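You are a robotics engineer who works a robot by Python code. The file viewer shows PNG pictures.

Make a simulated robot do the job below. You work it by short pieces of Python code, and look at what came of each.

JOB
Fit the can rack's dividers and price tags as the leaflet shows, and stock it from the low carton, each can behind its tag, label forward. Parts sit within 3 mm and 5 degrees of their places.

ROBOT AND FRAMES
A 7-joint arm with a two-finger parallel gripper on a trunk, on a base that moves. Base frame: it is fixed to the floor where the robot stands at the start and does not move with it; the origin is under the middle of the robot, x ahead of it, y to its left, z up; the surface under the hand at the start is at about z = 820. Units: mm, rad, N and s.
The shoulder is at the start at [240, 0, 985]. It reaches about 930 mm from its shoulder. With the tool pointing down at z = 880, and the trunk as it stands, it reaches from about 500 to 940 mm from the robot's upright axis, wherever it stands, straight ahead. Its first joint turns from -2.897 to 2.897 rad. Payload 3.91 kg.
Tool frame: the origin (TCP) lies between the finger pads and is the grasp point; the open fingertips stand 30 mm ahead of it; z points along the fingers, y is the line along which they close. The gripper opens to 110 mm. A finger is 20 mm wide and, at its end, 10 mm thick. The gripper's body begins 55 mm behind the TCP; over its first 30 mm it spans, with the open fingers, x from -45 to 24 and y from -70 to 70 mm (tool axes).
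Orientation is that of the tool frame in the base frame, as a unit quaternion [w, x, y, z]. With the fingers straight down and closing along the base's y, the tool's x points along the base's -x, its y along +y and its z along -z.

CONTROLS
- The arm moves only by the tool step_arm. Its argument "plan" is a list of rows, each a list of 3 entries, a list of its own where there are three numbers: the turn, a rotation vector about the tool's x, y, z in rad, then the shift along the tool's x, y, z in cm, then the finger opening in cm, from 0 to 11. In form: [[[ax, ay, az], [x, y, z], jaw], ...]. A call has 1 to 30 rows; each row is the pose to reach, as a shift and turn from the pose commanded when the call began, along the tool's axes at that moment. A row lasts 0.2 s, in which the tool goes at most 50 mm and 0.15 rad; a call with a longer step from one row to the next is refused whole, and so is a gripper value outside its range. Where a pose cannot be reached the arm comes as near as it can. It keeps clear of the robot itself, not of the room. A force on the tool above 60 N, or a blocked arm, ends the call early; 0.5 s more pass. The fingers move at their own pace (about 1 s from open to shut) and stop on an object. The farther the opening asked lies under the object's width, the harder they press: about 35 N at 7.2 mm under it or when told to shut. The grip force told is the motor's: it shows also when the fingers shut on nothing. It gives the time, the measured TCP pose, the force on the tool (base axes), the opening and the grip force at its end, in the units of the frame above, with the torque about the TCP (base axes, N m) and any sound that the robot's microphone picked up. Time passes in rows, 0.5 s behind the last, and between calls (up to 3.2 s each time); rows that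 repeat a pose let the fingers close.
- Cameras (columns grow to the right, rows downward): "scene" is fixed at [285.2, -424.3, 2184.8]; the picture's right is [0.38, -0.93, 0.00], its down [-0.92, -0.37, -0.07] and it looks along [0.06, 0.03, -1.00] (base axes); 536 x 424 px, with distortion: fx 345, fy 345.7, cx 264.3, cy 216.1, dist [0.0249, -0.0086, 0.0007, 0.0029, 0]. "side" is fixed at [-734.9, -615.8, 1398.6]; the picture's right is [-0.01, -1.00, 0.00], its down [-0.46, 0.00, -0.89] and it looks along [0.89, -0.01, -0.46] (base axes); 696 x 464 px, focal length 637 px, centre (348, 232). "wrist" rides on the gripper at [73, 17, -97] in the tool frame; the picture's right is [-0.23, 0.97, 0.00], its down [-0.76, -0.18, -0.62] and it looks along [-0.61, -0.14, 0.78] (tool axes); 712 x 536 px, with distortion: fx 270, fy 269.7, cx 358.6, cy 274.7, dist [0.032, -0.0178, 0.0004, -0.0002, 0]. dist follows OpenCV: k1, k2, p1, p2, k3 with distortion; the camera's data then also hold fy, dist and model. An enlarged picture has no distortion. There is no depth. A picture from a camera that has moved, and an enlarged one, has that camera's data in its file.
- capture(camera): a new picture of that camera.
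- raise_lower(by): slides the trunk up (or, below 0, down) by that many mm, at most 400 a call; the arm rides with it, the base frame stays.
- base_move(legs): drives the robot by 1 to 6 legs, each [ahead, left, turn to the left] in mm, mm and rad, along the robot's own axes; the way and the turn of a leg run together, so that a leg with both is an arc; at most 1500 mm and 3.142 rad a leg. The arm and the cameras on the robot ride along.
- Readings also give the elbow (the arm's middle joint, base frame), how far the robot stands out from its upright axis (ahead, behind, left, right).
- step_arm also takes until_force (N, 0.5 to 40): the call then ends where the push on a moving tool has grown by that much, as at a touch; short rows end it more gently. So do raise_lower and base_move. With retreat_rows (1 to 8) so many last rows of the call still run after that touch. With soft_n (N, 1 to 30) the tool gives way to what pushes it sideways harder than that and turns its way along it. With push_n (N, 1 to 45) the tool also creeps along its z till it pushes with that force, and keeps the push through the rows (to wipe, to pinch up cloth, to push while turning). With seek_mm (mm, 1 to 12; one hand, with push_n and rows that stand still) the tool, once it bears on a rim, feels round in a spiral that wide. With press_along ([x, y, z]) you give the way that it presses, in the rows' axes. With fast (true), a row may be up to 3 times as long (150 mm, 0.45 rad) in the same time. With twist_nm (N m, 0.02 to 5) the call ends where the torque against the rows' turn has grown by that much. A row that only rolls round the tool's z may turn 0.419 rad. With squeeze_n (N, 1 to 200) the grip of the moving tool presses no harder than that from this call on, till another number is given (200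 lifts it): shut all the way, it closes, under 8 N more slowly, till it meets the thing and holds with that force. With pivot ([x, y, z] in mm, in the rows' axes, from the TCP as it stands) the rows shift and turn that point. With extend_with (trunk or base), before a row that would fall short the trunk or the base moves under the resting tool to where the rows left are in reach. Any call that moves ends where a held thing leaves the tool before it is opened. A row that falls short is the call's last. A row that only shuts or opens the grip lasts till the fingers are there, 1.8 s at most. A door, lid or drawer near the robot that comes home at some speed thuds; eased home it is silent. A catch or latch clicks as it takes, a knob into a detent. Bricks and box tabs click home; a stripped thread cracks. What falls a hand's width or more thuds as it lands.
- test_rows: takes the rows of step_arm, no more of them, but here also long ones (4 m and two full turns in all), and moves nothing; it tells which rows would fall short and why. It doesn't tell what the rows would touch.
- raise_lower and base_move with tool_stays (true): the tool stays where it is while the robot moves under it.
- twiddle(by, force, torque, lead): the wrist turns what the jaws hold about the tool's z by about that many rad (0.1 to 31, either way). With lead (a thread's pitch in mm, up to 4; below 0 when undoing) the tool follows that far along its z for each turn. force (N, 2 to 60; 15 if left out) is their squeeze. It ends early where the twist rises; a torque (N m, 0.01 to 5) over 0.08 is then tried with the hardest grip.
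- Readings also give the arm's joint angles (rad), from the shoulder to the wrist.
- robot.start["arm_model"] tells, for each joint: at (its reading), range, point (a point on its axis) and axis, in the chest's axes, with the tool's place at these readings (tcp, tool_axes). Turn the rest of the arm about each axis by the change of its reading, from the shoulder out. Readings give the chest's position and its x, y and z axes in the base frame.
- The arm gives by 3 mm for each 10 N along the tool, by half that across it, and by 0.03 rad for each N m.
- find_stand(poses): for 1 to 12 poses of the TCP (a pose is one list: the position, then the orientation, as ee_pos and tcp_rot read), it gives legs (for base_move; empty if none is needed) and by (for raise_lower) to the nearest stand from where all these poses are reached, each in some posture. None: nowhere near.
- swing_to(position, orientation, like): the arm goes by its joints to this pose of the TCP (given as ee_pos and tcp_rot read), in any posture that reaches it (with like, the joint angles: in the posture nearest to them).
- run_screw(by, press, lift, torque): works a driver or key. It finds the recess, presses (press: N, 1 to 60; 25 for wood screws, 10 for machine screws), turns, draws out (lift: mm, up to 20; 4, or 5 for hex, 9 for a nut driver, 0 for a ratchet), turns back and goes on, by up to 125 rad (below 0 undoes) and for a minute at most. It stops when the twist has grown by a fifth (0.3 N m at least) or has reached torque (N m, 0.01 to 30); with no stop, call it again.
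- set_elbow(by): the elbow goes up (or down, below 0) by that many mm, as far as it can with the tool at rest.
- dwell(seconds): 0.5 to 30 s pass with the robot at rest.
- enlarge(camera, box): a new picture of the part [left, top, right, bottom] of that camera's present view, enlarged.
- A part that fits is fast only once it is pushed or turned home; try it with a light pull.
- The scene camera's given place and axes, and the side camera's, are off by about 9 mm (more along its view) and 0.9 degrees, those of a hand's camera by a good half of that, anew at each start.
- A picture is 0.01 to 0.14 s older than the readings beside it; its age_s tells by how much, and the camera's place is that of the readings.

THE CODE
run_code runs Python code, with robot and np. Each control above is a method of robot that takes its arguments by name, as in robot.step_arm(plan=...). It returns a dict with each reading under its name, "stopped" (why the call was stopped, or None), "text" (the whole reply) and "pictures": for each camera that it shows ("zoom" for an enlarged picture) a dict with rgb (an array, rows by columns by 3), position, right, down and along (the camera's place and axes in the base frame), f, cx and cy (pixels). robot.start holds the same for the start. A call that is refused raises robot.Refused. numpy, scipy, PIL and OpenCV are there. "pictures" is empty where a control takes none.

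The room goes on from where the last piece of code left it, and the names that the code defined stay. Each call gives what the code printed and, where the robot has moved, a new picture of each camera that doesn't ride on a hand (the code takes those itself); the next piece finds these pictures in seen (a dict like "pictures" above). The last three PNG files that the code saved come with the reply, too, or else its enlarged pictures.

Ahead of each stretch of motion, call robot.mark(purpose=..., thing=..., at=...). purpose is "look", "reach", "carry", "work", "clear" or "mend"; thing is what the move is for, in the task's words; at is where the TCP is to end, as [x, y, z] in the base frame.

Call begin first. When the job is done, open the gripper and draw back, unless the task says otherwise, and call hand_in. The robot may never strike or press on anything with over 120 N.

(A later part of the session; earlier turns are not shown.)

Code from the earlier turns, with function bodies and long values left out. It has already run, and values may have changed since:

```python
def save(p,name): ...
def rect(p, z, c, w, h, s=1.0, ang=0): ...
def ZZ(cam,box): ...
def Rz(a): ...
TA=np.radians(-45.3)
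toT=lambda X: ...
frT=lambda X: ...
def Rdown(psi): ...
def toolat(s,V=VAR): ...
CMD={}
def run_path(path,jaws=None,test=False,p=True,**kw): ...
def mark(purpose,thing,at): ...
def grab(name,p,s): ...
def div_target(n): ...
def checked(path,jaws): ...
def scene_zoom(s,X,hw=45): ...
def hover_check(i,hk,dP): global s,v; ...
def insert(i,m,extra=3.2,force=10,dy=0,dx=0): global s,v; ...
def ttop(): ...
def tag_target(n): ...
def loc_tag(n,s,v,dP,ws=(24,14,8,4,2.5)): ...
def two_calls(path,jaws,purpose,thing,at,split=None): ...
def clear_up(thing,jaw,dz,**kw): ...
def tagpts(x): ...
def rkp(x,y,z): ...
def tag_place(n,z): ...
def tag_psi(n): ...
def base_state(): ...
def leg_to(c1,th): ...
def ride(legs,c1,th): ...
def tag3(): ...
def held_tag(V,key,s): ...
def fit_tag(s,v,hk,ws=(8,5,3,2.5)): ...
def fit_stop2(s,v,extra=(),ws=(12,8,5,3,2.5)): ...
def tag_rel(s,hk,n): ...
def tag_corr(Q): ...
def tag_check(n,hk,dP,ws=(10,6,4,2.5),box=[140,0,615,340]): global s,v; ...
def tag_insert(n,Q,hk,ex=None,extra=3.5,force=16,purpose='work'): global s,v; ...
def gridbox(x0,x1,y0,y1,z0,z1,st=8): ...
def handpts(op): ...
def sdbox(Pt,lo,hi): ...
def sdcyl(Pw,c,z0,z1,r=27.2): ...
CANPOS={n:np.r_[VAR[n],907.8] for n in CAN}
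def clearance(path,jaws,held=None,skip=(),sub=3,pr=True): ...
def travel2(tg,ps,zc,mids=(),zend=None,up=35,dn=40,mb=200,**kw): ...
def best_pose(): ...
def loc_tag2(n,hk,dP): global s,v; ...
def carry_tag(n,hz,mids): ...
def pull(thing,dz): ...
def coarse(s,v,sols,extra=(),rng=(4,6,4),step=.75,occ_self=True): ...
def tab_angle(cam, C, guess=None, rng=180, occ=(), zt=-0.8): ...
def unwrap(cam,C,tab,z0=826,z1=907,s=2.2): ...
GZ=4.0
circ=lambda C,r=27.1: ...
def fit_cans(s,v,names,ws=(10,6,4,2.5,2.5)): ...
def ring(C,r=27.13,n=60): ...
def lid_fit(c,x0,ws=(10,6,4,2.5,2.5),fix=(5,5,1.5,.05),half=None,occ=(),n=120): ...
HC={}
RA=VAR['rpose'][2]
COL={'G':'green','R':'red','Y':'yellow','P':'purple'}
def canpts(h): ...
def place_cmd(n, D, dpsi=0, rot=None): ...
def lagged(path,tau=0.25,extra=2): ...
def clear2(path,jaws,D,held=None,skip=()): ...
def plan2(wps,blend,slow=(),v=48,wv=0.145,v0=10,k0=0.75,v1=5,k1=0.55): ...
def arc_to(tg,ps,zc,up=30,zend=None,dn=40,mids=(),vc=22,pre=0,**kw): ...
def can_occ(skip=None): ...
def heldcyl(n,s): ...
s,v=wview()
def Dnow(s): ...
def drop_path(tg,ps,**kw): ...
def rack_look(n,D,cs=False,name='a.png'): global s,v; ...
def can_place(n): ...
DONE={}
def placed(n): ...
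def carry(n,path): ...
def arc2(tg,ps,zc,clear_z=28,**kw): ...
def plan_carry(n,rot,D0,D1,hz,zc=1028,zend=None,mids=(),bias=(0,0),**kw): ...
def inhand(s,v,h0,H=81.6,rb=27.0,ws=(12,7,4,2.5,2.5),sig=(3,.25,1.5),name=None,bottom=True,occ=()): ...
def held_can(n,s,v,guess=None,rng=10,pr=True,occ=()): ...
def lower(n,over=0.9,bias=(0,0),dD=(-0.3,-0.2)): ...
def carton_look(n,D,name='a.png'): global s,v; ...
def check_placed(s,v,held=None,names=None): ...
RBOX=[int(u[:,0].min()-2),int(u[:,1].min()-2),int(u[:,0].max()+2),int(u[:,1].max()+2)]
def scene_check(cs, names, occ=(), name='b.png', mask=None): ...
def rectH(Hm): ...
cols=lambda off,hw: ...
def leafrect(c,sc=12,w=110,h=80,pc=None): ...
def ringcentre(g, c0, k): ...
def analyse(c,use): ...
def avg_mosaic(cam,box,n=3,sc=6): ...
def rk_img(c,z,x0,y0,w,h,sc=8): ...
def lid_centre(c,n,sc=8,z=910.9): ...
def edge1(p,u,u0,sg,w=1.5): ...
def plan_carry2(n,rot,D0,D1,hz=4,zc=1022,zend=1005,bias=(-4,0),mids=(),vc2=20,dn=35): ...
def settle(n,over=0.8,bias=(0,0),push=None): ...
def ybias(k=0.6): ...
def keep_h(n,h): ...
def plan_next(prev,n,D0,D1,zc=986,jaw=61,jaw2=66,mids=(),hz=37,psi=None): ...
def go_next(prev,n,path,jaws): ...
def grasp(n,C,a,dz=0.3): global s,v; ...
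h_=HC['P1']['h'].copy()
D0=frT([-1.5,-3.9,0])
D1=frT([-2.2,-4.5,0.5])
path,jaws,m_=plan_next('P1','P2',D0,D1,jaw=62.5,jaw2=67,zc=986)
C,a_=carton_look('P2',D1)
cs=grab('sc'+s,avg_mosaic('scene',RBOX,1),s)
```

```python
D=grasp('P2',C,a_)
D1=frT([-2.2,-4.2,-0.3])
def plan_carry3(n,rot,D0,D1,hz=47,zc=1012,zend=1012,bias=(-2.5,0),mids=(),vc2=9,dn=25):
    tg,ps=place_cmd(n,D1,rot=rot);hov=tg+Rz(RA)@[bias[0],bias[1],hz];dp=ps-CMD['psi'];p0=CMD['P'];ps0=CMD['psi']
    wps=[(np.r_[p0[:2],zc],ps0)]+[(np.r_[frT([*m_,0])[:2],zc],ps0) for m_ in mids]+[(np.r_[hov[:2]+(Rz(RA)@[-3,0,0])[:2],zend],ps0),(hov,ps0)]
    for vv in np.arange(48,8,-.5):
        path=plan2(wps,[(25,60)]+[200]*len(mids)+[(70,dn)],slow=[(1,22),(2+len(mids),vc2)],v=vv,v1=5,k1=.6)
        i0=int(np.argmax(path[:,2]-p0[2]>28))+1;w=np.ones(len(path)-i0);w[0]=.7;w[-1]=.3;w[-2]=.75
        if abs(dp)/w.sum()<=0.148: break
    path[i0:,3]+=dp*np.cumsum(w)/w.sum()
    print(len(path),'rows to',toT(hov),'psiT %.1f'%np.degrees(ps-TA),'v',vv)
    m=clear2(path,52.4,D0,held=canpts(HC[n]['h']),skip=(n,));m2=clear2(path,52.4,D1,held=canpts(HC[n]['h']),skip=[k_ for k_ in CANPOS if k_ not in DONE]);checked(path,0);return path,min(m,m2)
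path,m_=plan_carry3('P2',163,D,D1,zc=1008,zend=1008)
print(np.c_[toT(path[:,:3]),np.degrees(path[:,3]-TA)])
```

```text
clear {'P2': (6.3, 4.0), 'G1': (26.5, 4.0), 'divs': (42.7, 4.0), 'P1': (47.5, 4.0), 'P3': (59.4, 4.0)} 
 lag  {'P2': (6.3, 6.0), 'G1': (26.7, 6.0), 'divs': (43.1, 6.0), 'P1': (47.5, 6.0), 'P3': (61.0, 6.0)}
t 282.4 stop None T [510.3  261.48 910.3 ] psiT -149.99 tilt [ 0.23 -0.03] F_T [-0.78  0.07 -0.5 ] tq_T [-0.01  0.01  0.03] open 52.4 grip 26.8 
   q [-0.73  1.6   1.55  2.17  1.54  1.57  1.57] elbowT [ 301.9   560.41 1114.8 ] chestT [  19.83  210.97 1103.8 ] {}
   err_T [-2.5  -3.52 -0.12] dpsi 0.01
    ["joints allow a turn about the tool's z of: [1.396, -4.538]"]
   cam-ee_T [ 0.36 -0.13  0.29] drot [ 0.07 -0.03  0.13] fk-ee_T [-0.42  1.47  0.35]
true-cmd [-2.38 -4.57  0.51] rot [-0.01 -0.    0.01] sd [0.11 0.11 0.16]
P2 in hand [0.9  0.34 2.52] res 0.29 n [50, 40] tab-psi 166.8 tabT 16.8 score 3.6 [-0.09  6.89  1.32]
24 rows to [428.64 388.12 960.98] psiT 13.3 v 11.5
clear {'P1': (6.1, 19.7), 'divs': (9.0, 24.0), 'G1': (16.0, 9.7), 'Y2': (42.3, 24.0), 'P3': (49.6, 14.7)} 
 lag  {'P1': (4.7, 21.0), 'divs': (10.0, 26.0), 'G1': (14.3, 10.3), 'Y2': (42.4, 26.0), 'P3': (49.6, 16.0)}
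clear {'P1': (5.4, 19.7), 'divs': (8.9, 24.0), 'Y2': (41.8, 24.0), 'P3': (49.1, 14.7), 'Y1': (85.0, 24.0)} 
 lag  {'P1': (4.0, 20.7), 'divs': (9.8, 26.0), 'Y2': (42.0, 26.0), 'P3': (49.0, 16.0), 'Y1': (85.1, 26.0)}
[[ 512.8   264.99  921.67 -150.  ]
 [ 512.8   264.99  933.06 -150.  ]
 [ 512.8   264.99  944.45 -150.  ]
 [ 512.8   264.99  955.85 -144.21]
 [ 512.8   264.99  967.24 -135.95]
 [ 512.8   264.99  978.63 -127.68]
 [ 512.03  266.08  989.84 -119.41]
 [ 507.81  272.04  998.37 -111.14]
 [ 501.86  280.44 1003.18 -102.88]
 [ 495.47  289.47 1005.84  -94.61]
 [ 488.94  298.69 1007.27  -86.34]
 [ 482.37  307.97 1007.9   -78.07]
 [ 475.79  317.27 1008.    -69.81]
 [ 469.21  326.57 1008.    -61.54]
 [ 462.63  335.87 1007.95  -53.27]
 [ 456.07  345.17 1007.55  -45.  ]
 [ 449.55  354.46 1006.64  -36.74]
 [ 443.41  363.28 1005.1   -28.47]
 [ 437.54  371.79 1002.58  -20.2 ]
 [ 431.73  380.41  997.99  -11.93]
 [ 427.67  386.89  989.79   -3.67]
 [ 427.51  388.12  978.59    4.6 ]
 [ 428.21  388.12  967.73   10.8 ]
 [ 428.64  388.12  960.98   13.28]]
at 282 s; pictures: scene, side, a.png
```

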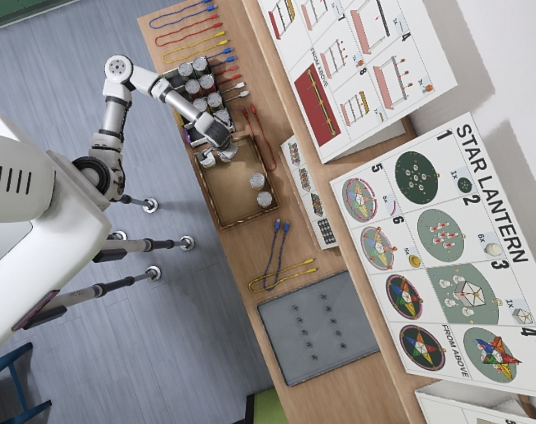

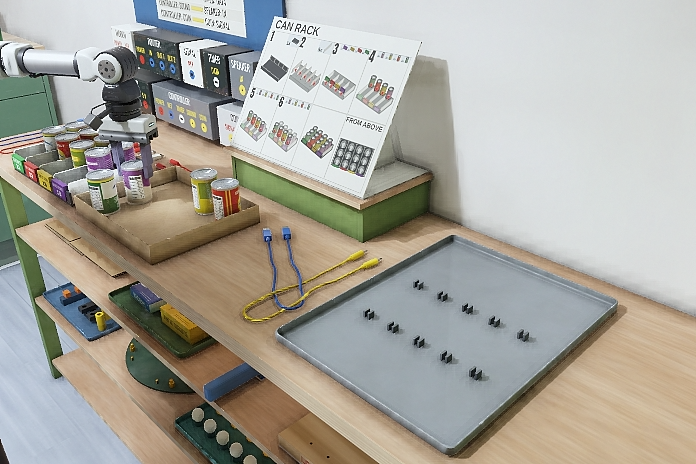

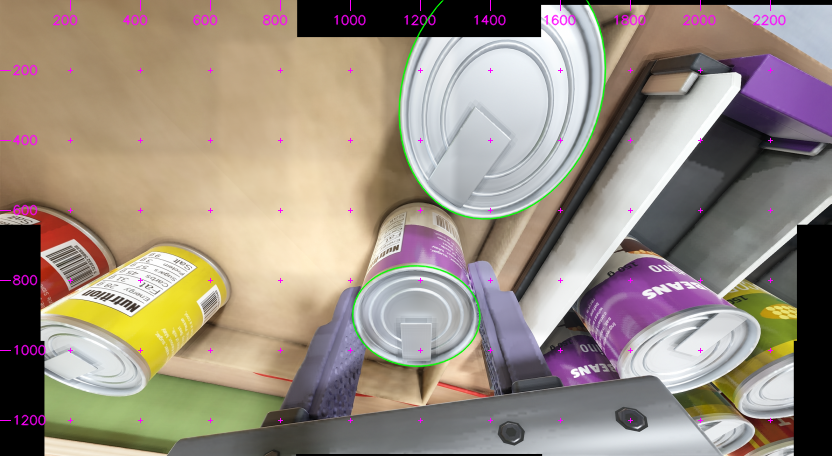

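```python
path,m_=plan_carry3('P2',163,D,D1,zc=1012,zend=1015);assert m_>4.5
r=carry('P2',path)
rack_look('P2',D1,cs=True,name='b.png');check_placed(s,v,'P2',['P1','P3','Y1','Y2','R2'])
```

```text
24 rows to [428.64 388.12 960.98] psiT 13.3 v 12.0
clear {'P1': (7.7, 24.0), 'divs': (9.0, 24.0), 'G1': (19.2, 7.7), 'Y2': (42.3, 24.0), 'P3': (51.5, 14.7)} 
 lag  {'P1': (6.4, 21.3), 'divs': (10.1, 26.0), 'G1': (16.7, 9.3), 'Y2': (42.4, 26.0), 'P3': (51.3, 15.7)}
clear {'P1': (7.5, 24.0), 'divs': (8.9, 24.0), 'Y2': (41.8, 24.0), 'P3': (50.8, 14.3), 'Y1': (85.0, 24.0)} 
 lag  {'P1': (5.9, 21.3), 'divs': (9.9, 26.0), 'Y2': (42.0, 26.0), 'P3': (50.7, 15.7), 'Y1': (85.1, 26.0)}
t 287.7 stop None T [427.35 384.22 959.8 ] psiT 13.25 tilt [-0.17 -0.19] F_T [-0.85  0.14 -2.1 ] tq_T [-0.01  0.01  0.02] open 52.4 grip 27.0 
   q [-1.22  1.92  1.52  2.33  1.28  1.37 -0.93] elbowT [ 135.18  585.14 1226.5 ] chestT [  20.32  210.33 1105.  ] {}
   err_T [-1.29 -3.9  -1.18] dpsi -0.03
    ["joints allow a turn about the tool's z of: [4.014, -1.571]"]
   cam-ee_T [-0.78 -0.83  1.68] drot [-0.09 -0.03  0.13] fk-ee_T [-0.    0.29  1.21]
P2 in hand [0.35 0.07 3.05] res 0.22 n [50, 38] tab-psi 167.4 tabT -179.3 score 2.2 [-0.16  6.8   0.72]
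coarse [ 2.43  2.    1.   -2.    2.36  2.    1.   -1.  ] n 488
true-cmd [-0.33 -3.36 -1.48] rot [-0.11  0.05  0.  ] sd [0.25 0.3  0.27]
can - place (rack axes) [-1.27  0.96 45.25] tab err 0.6
   P1 off [1.51 0.16] res 0.08 n 119 tab -0.2 score 3.6
   Y2 off [ 0.47 -0.66] res 0.13 n 73 tab -0.4 score 4.2
   R2 off [1.02 1.38] res 0.07 n 35 tab -0.7 score 4.0
at 288 s; pictures: scene, side, b.png
```

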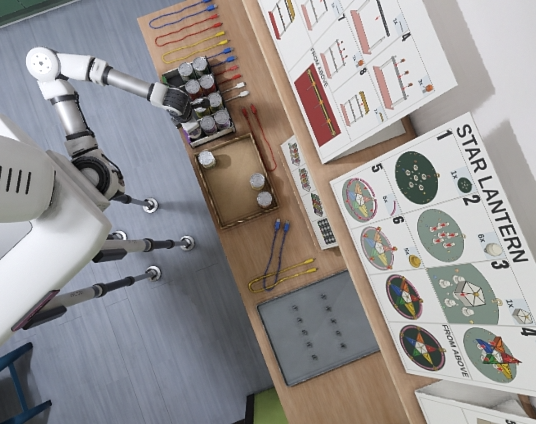

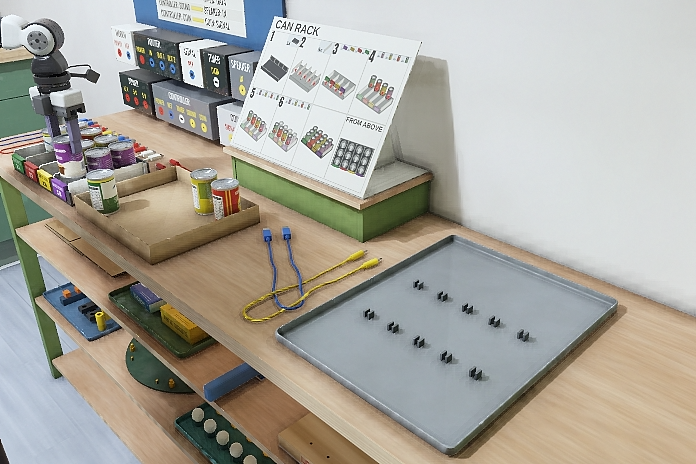

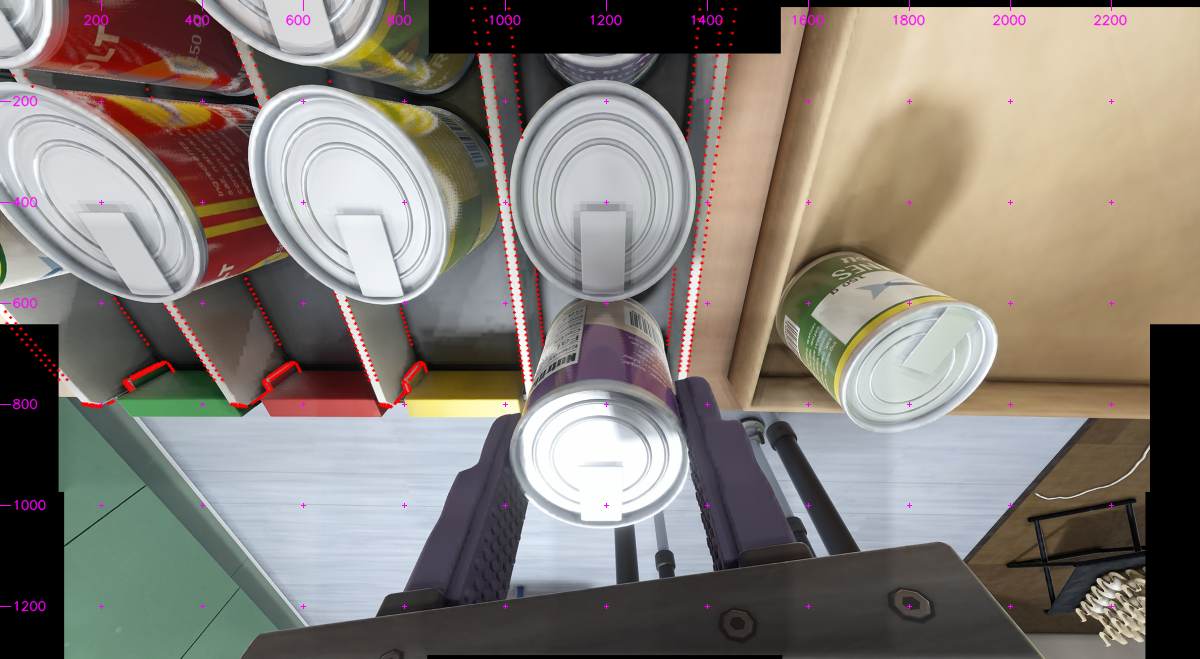

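```python
def lower2(n,move_xy,over=1.0,dpsi=0):
    D,_=Dnow(s);P_,R_=toolat(s);dz=(P_+R_@HC[n]['h'])[2]-can_place(n)[2]+over
    tg=CMD['P']+Rz(RA)@[move_xy[0],move_xy[1],-dz];p0=CMD['P'];ps=CMD['psi']+np.radians(dpsi)
    path=plan2([(np.r_[tg[:2],p0[2]-2.5],ps),(tg,ps)],[(3,3)],v0=4,k0=.7,v1=3,k1=.55);print((path[:,:3]-p0)@Rz(RA));checked(path,0)
    mark('carry',COL[n[0]]+' can',can_place(n)+[0,0,GZ]);r=run_path(path,0);h=HC[n]['h'].copy();rack_look(n,D);keep_h(n,h);return r
HC['P2']['h']=np.array([0.75,0.2,2.65])
r=lower2('P2',(2.0,-0.8),dpsi=-0.2);check_placed(s,v,'P2',['P1','Y2','R2'])
```

```text
[[  1.94  -0.78  -4.47]
 [  2.    -0.8  -13.9 ]
 [  2.    -0.8  -28.03]
 [  2.    -0.8  -37.46]
 [  2.    -0.8  -43.2 ]
 [  2.    -0.8  -46.69]]
t 289.1 stop None T [429.04 385.08 914.8 ] psiT 13.14 tilt [-0.17 -0.19] F_T [ 0.85 -1.13  0.4 ] tq_T [ 0.03 -0.04 -0.01] open 52.4 grip 27.0 
   q [-1.18  1.86  1.64  2.34  1.41  1.32 -0.96] elbowT [ 143.97  593.18 1206.  ] chestT [  20.18  210.47 1104.2 ] {}
   err_T [-1.6  -2.25  0.52] dpsi 0.06
    ["joints allow a turn about the tool's z of: [3.84, -2.094]"]
   cam-ee_T [ 0.17 -1.04  1.86] drot [-0.06 -0.08 -0.01] fk-ee_T [-0.44  0.34  0.26]
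P2 in hand [-0.02  0.04  3.4 ] res 0.11 n [50, 3] tab-psi 167.4 tabT -179.5 score 2.3 [-0.22  6.8   0.63]
true-cmd [-1.   -2.99 -0.24] rot [-0.1   0.07 -0.03] sd [0.18 0.27 0.26]
can - place (rack axes) [-0.61  0.43 -0.82] tab err 0.5
can - place with the hover grip [ 0.66 -0.1   0.24]
   P1 off [1.49 0.22] res 0.12 n 117 tab -0.3 score 4.0
   Y2 off [ 0.44 -0.58] res 0.16 n 74 tab -0.3 score 4.5
at 289 s; pictures: scene, side, a.png
```

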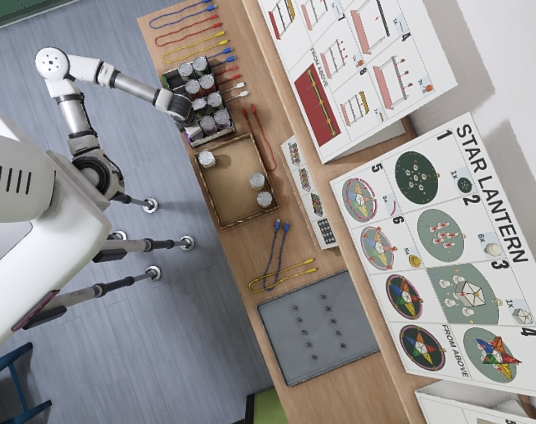

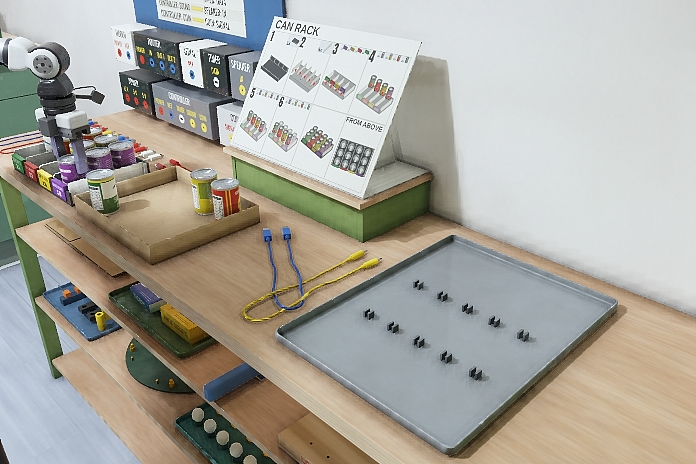

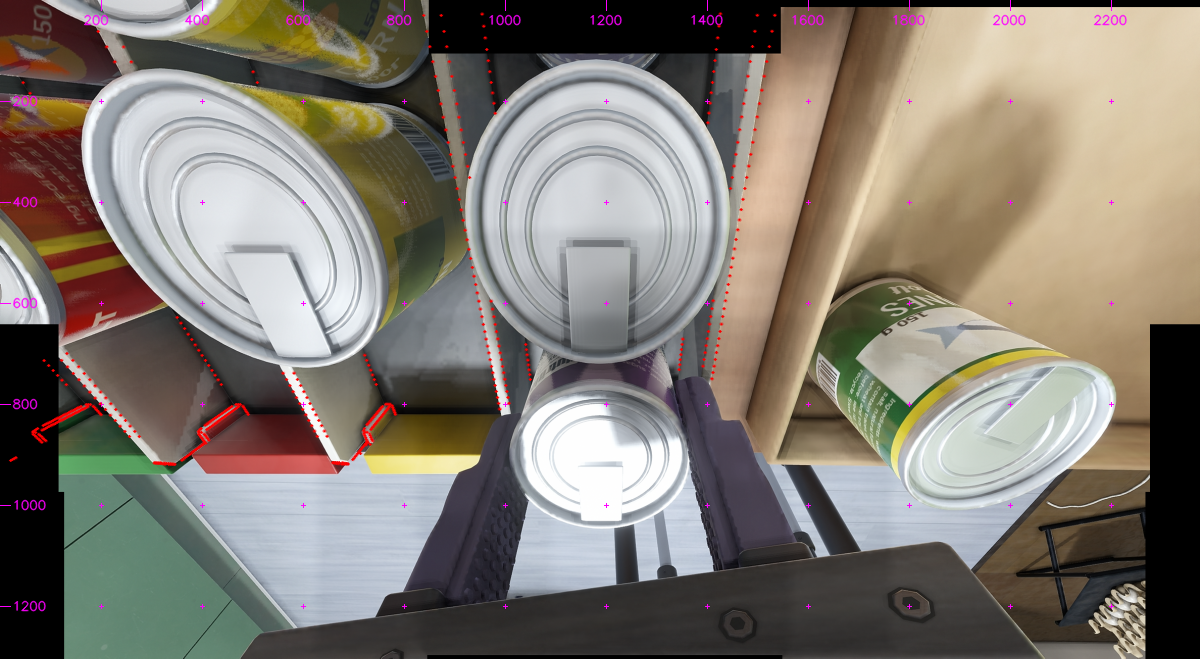

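```python
placed('P2');CANPOS['P2']=can_place('P2')+[0,0,-.2];CANPOS['P1']=can_place('P1')+Rz(RA)@[.8,.2,-.2];D0=CANPOS['P2']+[0,0,.2]-Rdown(CMD['psi'])@HC['P2']['h']-CMD['P'];D1=frT([-2.6,-4.6,2])
path,jaws,m_=plan_next('P2','Y3',D0,D1,jaw=63,jaw2=63,zc=986);assert m_>2.8
r=go_next('P2','Y3',path,jaws)
C,a_=carton_look('Y3',D1)
cs=grab('sc'+s,avg_mosaic('scene',RBOX,1),s);save(rect(cs,911,rkp(0,0,0),420,260,2.5,RA),'b.png')
```

```text
clear {'P2': (4.1, 0.0), 'Y3': (9.0, 14.0), 'R3': (10.6, 14.0), 'divs': (11.3, 0.0), 'P1': (23.5, 0.0)} 
 lag  {'P2': (3.6, 3.3), 'Y3': (10.2, 16.0), 'divs': (11.3, 0.0), 'R3': (12.8, 16.0), 'P1': (23.5, 0.0)}
13 rows
    ['mean force: [-0.12, -0.13, 0.23]', "joints allow a turn about the tool's z of: [3.84, -2.094]"]
t 292.9 stop None T [583.78 110.68 947.9 ] psiT -19.95 tilt [-0.19  0.12] F_T [-0.21 -0.64 -0.4 ] tq_T [-0.    0.03  0.01] open 63.3 grip 0.0 
   q [-0.24  1.83  1.64  1.84  1.33  1.44 -0.83] elbowT [ 414.97  426.58 1193.1 ] chestT [  20.82  210.12 1102.7 ] {}
   err_T [-1.85 -3.47  1.1 ] dpsi 0.05
    ["joints allow a turn about the tool's z of: [3.84, -2.269]"]
   cam-ee_T [-0.45 -0.55  1.12] drot [ 0.04 -0.03  0.  ] fk-ee_T [ 0.06 -0.08  0.66]
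true-cmd [-2.67 -4.95  1.95] rot [ 0.03 -0.05  0.02] sd [0.09 0.12 0.08]
Y3 lid - model [-0.02  0.02 -0.  ] res 0.08 n 74 tabT -50.5 (was -50.4) score 2.5
at 293 s; pictures: scene, side, a.png, b.png
```

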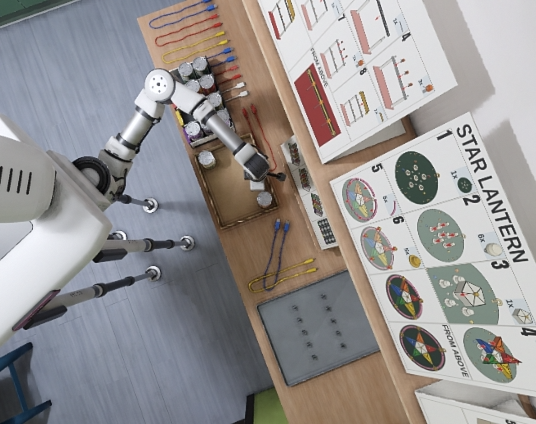

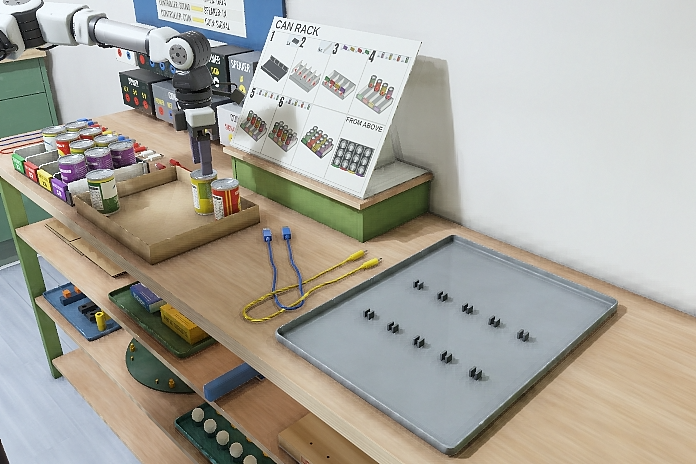

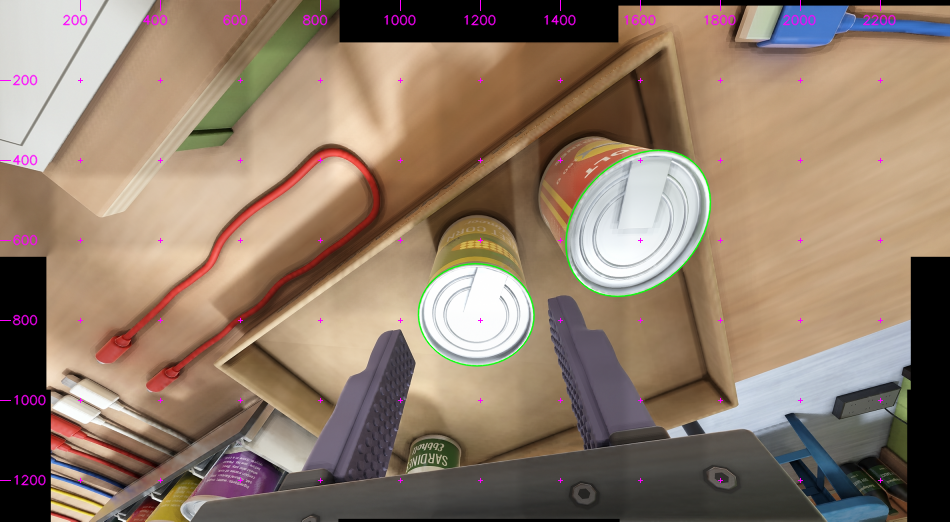

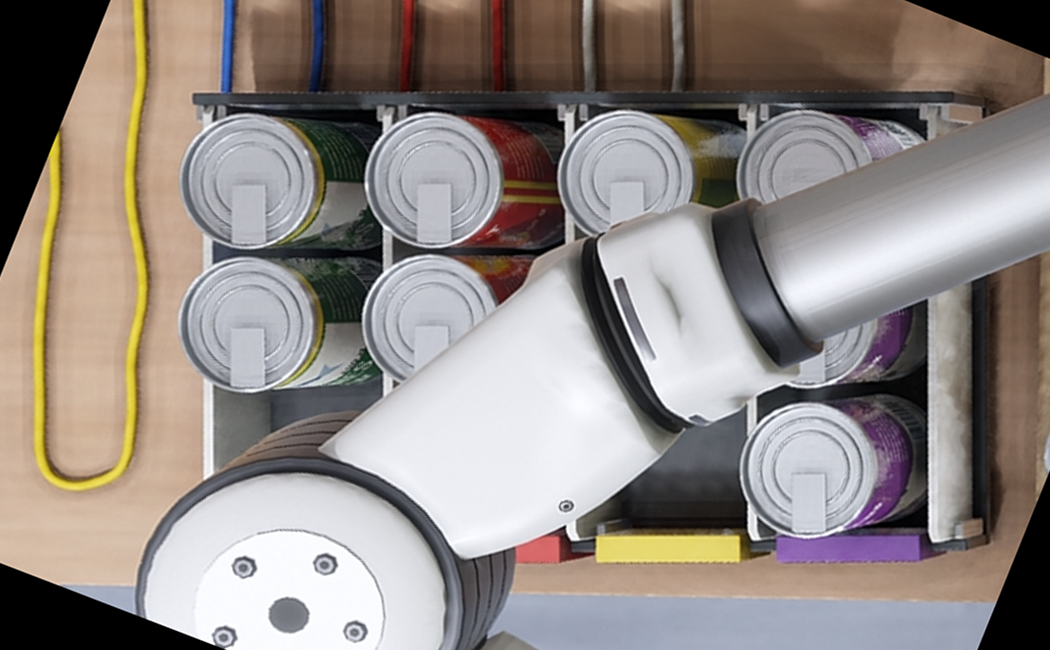

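```python
scene_check(cs,['P2','G3','R1'],mask=lambda p:((p[:,0]>20)&(p[:,1]>-100))|((p[:,0]<-40)&(p[:,1]<-70)),name='b.png');
D=grasp('Y3',C,a_)
D1=frT([-1.6,-4.2,-1])
path,m_=plan_carry3('Y3',-129.6,D,D1,zc=1012,zend=1022,mids=())
print(np.c_[toT(path[:,:3]),np.degrees(path[:,3]-TA)])
```

```text
rack shift in this view [ 0.27 -0.71  0.46] n 354 res 0.36
   P2 off far [-0.94 -0.14] all [-0.97 -0.07] res 0.06 0.11 tab 0.3 score 2.6
   G3 off far [-1.79 -1.3 ] all [-1.65 -1.3 ] res 0.30 0.30 tab 0.3 score 2.7
   R1 off far [-1.59  0.48] all [-1.62  0.54] res 0.06 0.10 tab -0.3 score 2.7
clear {'R3': (3.7, 4.0), 'Y3': (4.3, 4.0), 'leaflet': (48.3, 4.0), 'riser': (77.8, 4.0), 'divs': (179.4, 4.0)} 
 lag  {'Y3': (4.2, 2.0), 'R3': (5.2, 2.0), 'leaflet': (49.1, 6.0), 'riser': (77.8, 6.0), 'divs': (180.3, 6.0)}
t 294.8 stop None T [584.2  111.95 911.7 ] psiT -19.95 tilt [-0.13  0.22] F_T [-0.85  0.7   0.  ] tq_T [ 0.03 -0.01  0.  ] open 52.2 grip 27.5 
   q [-0.24  1.79  1.7   1.85  1.4   1.38 -0.84] elbowT [ 419.57  424.13 1175.4 ] chestT [  20.75  210.19 1102.7 ] {}
   err_T [-1.48 -2.56  2.15] dpsi 0.05
    ["joints allow a turn about the tool's z of: [3.84, -2.269]"]
   cam-ee_T [-1.42 -0.68  1.68] drot [0.06 0.07 0.14] fk-ee_T [ 0.01 -0.3  -0.02]
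true-cmd [-1.81 -3.57  3.02] rot [ 0.1  -0.03  0.01] sd [0.17 0.12 0.18]
Y3 in hand [-0.11  0.06  3.62] res 0.11 n [50, 40] tab-psi -29.0 tabT -48.9 score 2.5 [-0.3   6.78  2.85]
19 rows to [428.79 462.4  962.77] psiT -149.3 v 47.5
clear {'R3': (6.8, 0.0), 'Y2': (7.3, 19.0), 'divs': (10.7, 19.0), 'P2': (19.9, 15.7), 'P1': (24.8, 9.3)} 
 lag  {'Y2': (6.4, 17.3), 'R3': (6.8, 0.0), 'divs': (12.7, 21.0), 'P2': (14.4, 16.7), 'P1': (24.6, 10.7)}
clear {'Y2': (7.0, 19.0), 'divs': (8.9, 19.0), 'P2': (16.7, 15.3), 'P1': (20.9, 9.3), 'P3': (34.4, 10.0)} 
 lag  {'Y2': (6.0, 17.0), 'divs': (9.9, 21.0), 'P2': (11.7, 16.7), 'P1': (20.6, 10.7), 'P3': (34.2, 11.3)}
[[ 585.68  114.51  923.38  -20.  ]
 [ 585.68  114.51  951.56  -20.  ]
 [ 585.67  114.54  987.62  -25.75]
 [ 579.94  127.   1005.56  -33.96]
 [ 567.21  154.69 1012.65  -42.17]
 [ 548.74  194.89 1014.31  -50.38]
 [ 529.92  235.83 1015.49  -58.59]
 [ 511.1   276.77 1016.66  -66.8 ]
 [ 492.28  317.71 1017.84  -75.01]
 [ 473.47  358.65 1019.02  -83.22]
 [ 457.42  393.56 1020.02  -91.43]
 [ 447.39  415.45 1020.15  -99.64]
 [ 441.2   429.06 1019.14 -107.85]
 [ 437.23  437.88 1017.71 -116.06]
 [ 432.25  449.13 1014.24 -124.27]
 [ 427.02  462.09 1000.36 -132.48]
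 [ 427.89  462.4   980.44 -140.69]
 [ 428.46  462.4   969.16 -146.85]
 [ 428.79  462.4   962.77 -149.31]]
at 295 s; pictures: scene, side, b.png, a.png
```

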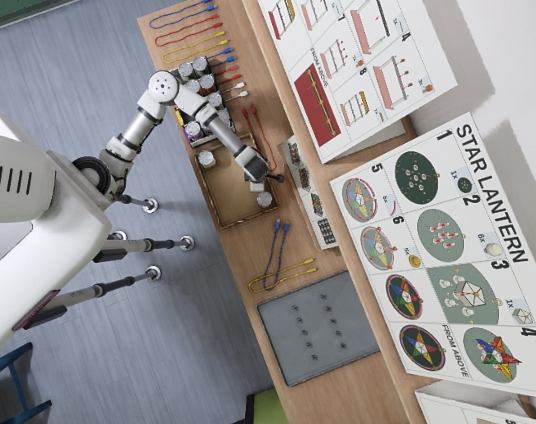

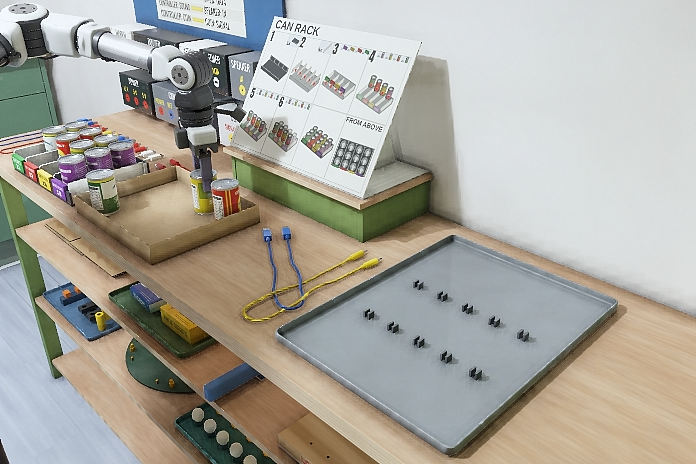

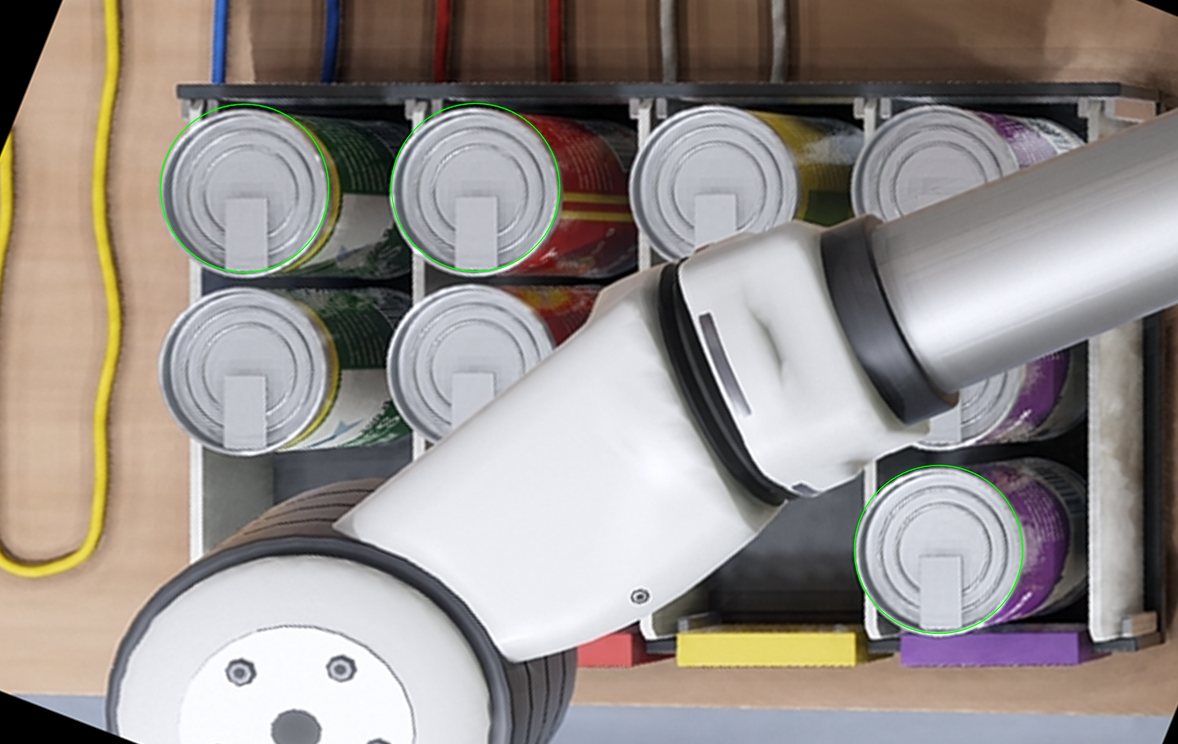

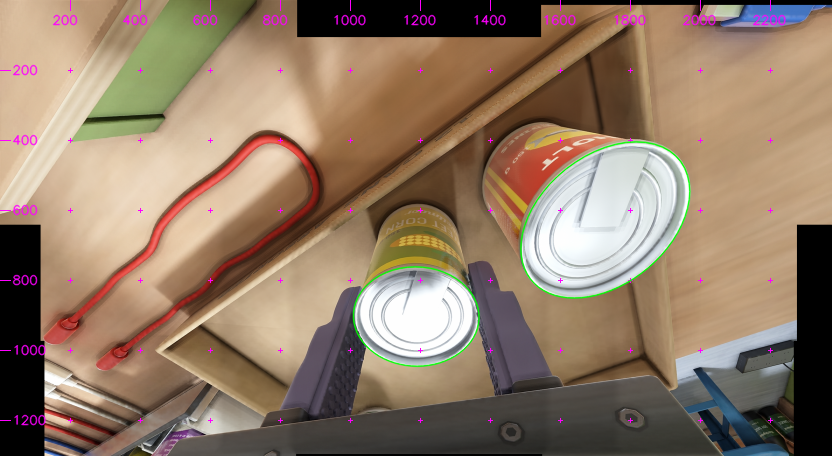

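```python
CANPOS['P2']=can_place('P2')+Rz(RA)@[-.9,-.1,-.2]
r=carry('Y3',path)
rack_look('Y3',D1,cs=True,name='b.png');check_placed(s,v,'Y3',['P2','P1','Y2','R2','G2'])
```

```text
t 299.1 stop None T [427.16 460.38 961.7 ] psiT -149.29 tilt [0.01 0.11] F_T [-0.21 -0.21 -2.1 ] tq_T [0.01 0.   0.03] open 52.2 grip 27.0 
   q [-1.31  1.64  1.42  2.21  1.42  1.65  2.08] elbowT [ 101.26  607.45 1133.8 ] chestT [  20.18  210.47 1102.9 ] {}
   err_T [-1.62 -2.02 -1.07] dpsi 0.02
    ["joints allow a turn about the tool's z of: [0.873, -4.363]"]
   cam-ee_T [ 0.86 -0.78  0.09] drot [-0.05  0.26  0.12] fk-ee_T [-0.18 -0.82 -0.46]
Y3 in hand [-0.02  0.06  3.43] res 0.08 n [43, 40] tab-psi -30.4 tabT -179.7 score 2.8 [0.09 6.84 1.95]
coarse [ 2.86  1.    0.   -2.    2.78  0.    0.   -2.  ] n 390
true-cmd [-1.01 -4.07 -2.78] rot [-0.06 -0.05  0.04] sd [0.17 0.16 0.15]
can - place (rack axes) [-1.99  0.09 45.42] tab err 0.3
   P2 off [-0.55 -0.16] res 0.07 n 71 tab 0.1 score 3.1
   P1 off [ 0.64 -0.06] res 0.11 n 46 tab 0.1 score 2.1
   Y2 off [-0.17 -0.93] res 0.05 n 27 tab 5.0 score 0.8
at 299 s; pictures: scene, side, b.png
```

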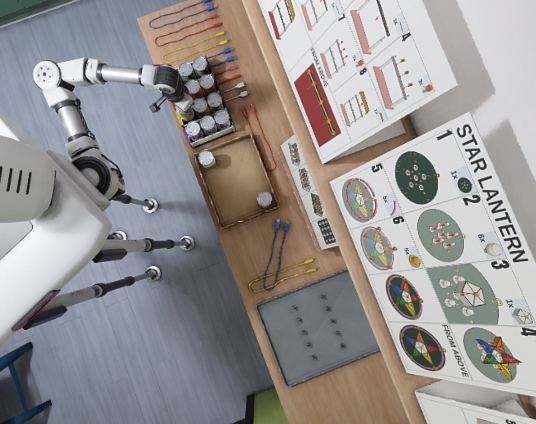

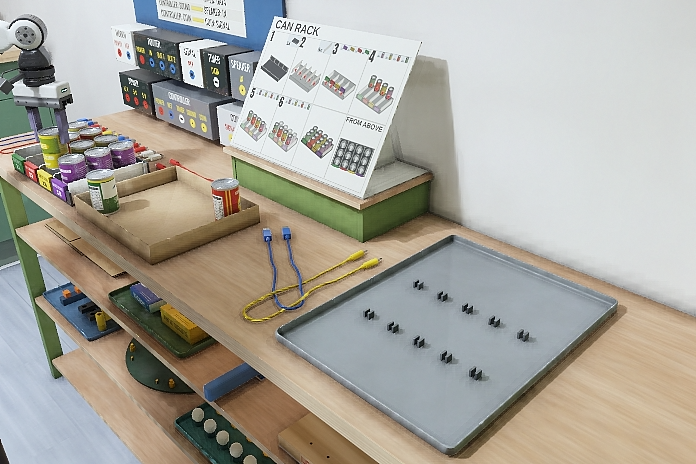

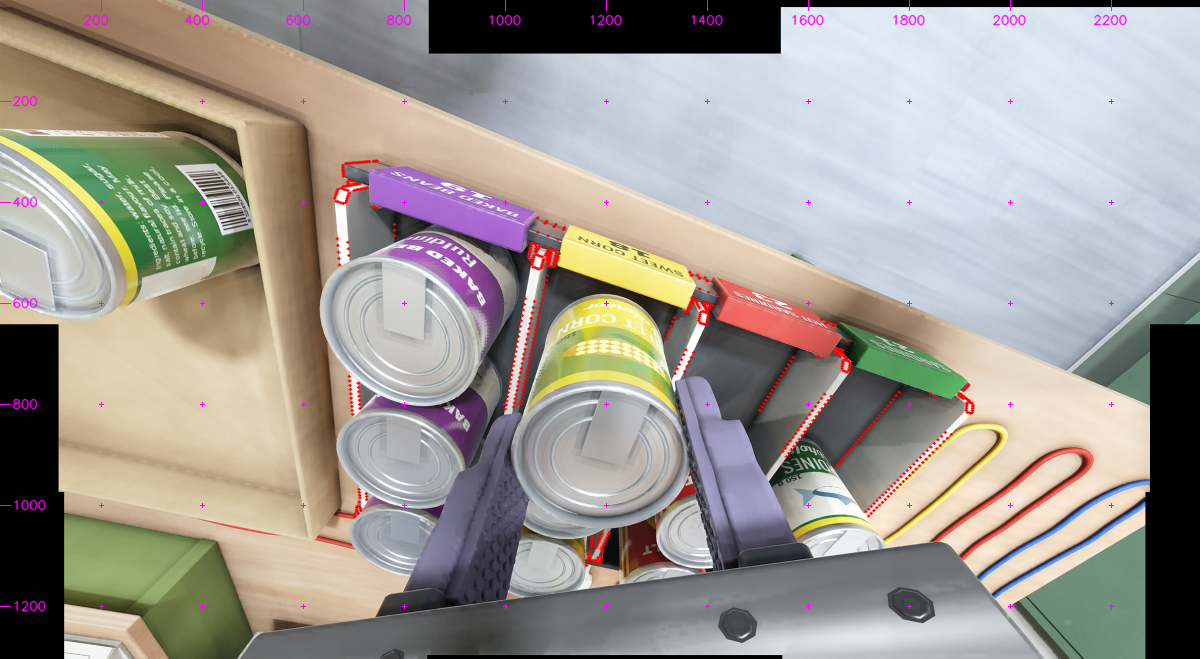

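```python
r=lower2('Y3',(2.8,-1.1),over=1.6,dpsi=-0.3);check_placed(s,v,'Y3',['P2','P1'])
```

```text
[[  2.66  -1.05  -4.05]
 [  2.8   -1.1  -13.63]
 [  2.8   -1.1  -28.06]
 [  2.8   -1.1  -37.66]
 [  2.8   -1.1  -43.49]
 [  2.8   -1.1  -47.02]]
t 300.5 stop None T [429.85 459.68 915.1 ] psiT -149.76 tilt [0.14 0.21] F_T [ 0.36 -0.92 -1.1 ] tq_T [ 0.01 -0.04  0.01] open 52.2 grip 26.8 
   q [-1.3   1.59  1.53  2.22  1.52  1.59  2.09] elbowT [ 102.45  608.94 1111.2 ] chestT [  20.11  210.4  1102.9 ] {}
   err_T [-1.73 -1.62 -0.65] dpsi -0.15
    ["joints allow a turn about the tool's z of: [0.873, -5.061]"]
   cam-ee_T [ 0.21 -1.26  1.43] drot [ 0.07  0.08 -0.04] fk-ee_T [-0.03 -0.62  0.43]
Y3 in hand [-0.16  0.06  3.57] res 0.12 n [50, 14] tab-psi -30.2 tabT -180.0 score 2.8 [0.09 6.85 1.98]
true-cmd [-1.02 -3.58 -0.41] rot [0.01 0.03 0.12] sd [0.11 0.12 0.11]
can - place (rack axes) [ 0.9  -0.48  0.63] tab err 0.0
can - place with the hover grip [ 0.49 -0.02  0.76]
   P2 off [-0.6   0.08] res 0.14 n 71 tab 0.3 score 3.4
   P1 off [0.58 0.47] res 0.12 n 39 tab -0.2 score 2.8
at 300 s; pictures: scene, side, a.png
```

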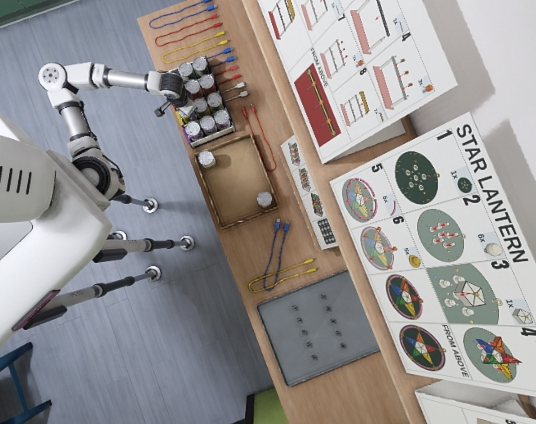

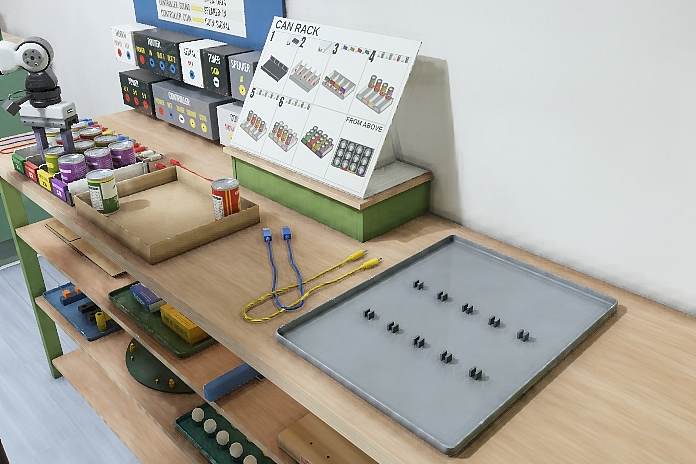

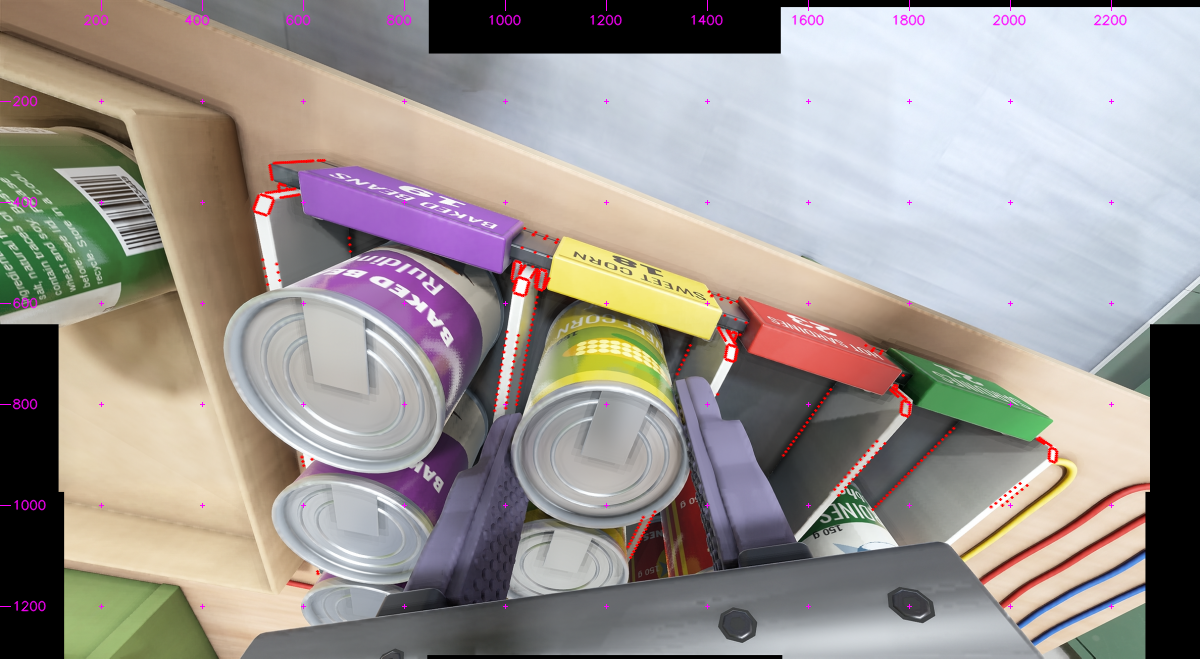

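```python
mark('carry','yellow can',can_place('Y3')+[0,0,GZ])
r=run_path(np.array([np.r_[CMD['P']+[0,0,-1.5],CMD['psi']]]),0)
placed('Y3');CANPOS['Y3'][2]=910.9;D0=frT([-1.0,-3.6,0]);D1=frT([-2.0,-4.5,0])
path,jaws,m_=plan_next('Y3','G1',D0,D1,jaw=62.5,jaw2=67,zc=986);assert m_>2.6
r=go_next('Y3','G1',path,jaws)
C,a_=carton_look('G1',D1)
cs=grab('sc'+s,avg_mosaic('scene',RBOX,1),s);save(rect(cs,911,rkp(0,0,0),420,260,2.5,RA),'b.png')
```

```text
t 300.8 stop None T [429.92 459.61 915.1 ] psiT -149.76 tilt [0.02 0.11] F_T [-0.28 -0.    3.5 ] tq_T [0.01 0.01 0.02] open 52.2 grip 27.1 
   q [-1.3   1.59  1.53  2.22  1.53  1.59  2.09] elbowT [ 101.75  609.22 1111.3 ] chestT [  20.04  210.33 1102.9 ] {}
   err_T [-1.66 -1.69  0.85] dpsi -0.15
    ["joints allow a turn about the tool's z of: [0.873, -5.061]"]
clear {'Y3': (4.0, 2.3), 'P2': (5.3, 1.0), 'Y2': (11.8, 1.0), 'divs': (11.8, 1.0), 'G1': (12.4, 11.0)} 
 lag  {'Y3': (2.9, 3.3), 'P2': (5.3, 1.0), 'Y2': (11.8, 1.0), 'divs': (11.8, 1.0), 'G1': (13.2, 13.0)}
10 rows
    ['mean force: [-0.12, 0.05, -0.12]', "joints allow a turn about the tool's z of: [0.873, -5.061]"]
t 304.9 stop None T [433.99 264.4  948.9 ] psiT -165.30 tilt [ 0.11 -0.03] F_T [ 0.43 -0.28  0.8 ] tq_T [ 0.01 -0.01 -0.02] open 67.1 grip 0.1 
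   q [-0.87  1.7   1.45  2.4   1.4   1.55  1.74] elbowT [ 252.6   576.99 1153.5 ] chestT [  20.11  210.54 1102.9 ] {}
   err_T [-2.49 -1.82  0.1 ] dpsi -0.30
    ["joints allow a turn about the tool's z of: [1.222, -4.887]"]
   cam-ee_T [ 0.62 -1.35  1.16] drot [-0.08  0.08 -0.01] fk-ee_T [-0.1  -0.49 -0.95]
true-cmd [-1.86 -4.38  0.37] rot [-0.03  0.01  0.  ] sd [0.19 0.17 0.23]
G1 lid - model [ 0.02  0.   -0.  ] res 0.12 n 74 tabT -17.2 (was -16.9) score 2.4
at 305 s; pictures: scene, side, a.png, b.png
```

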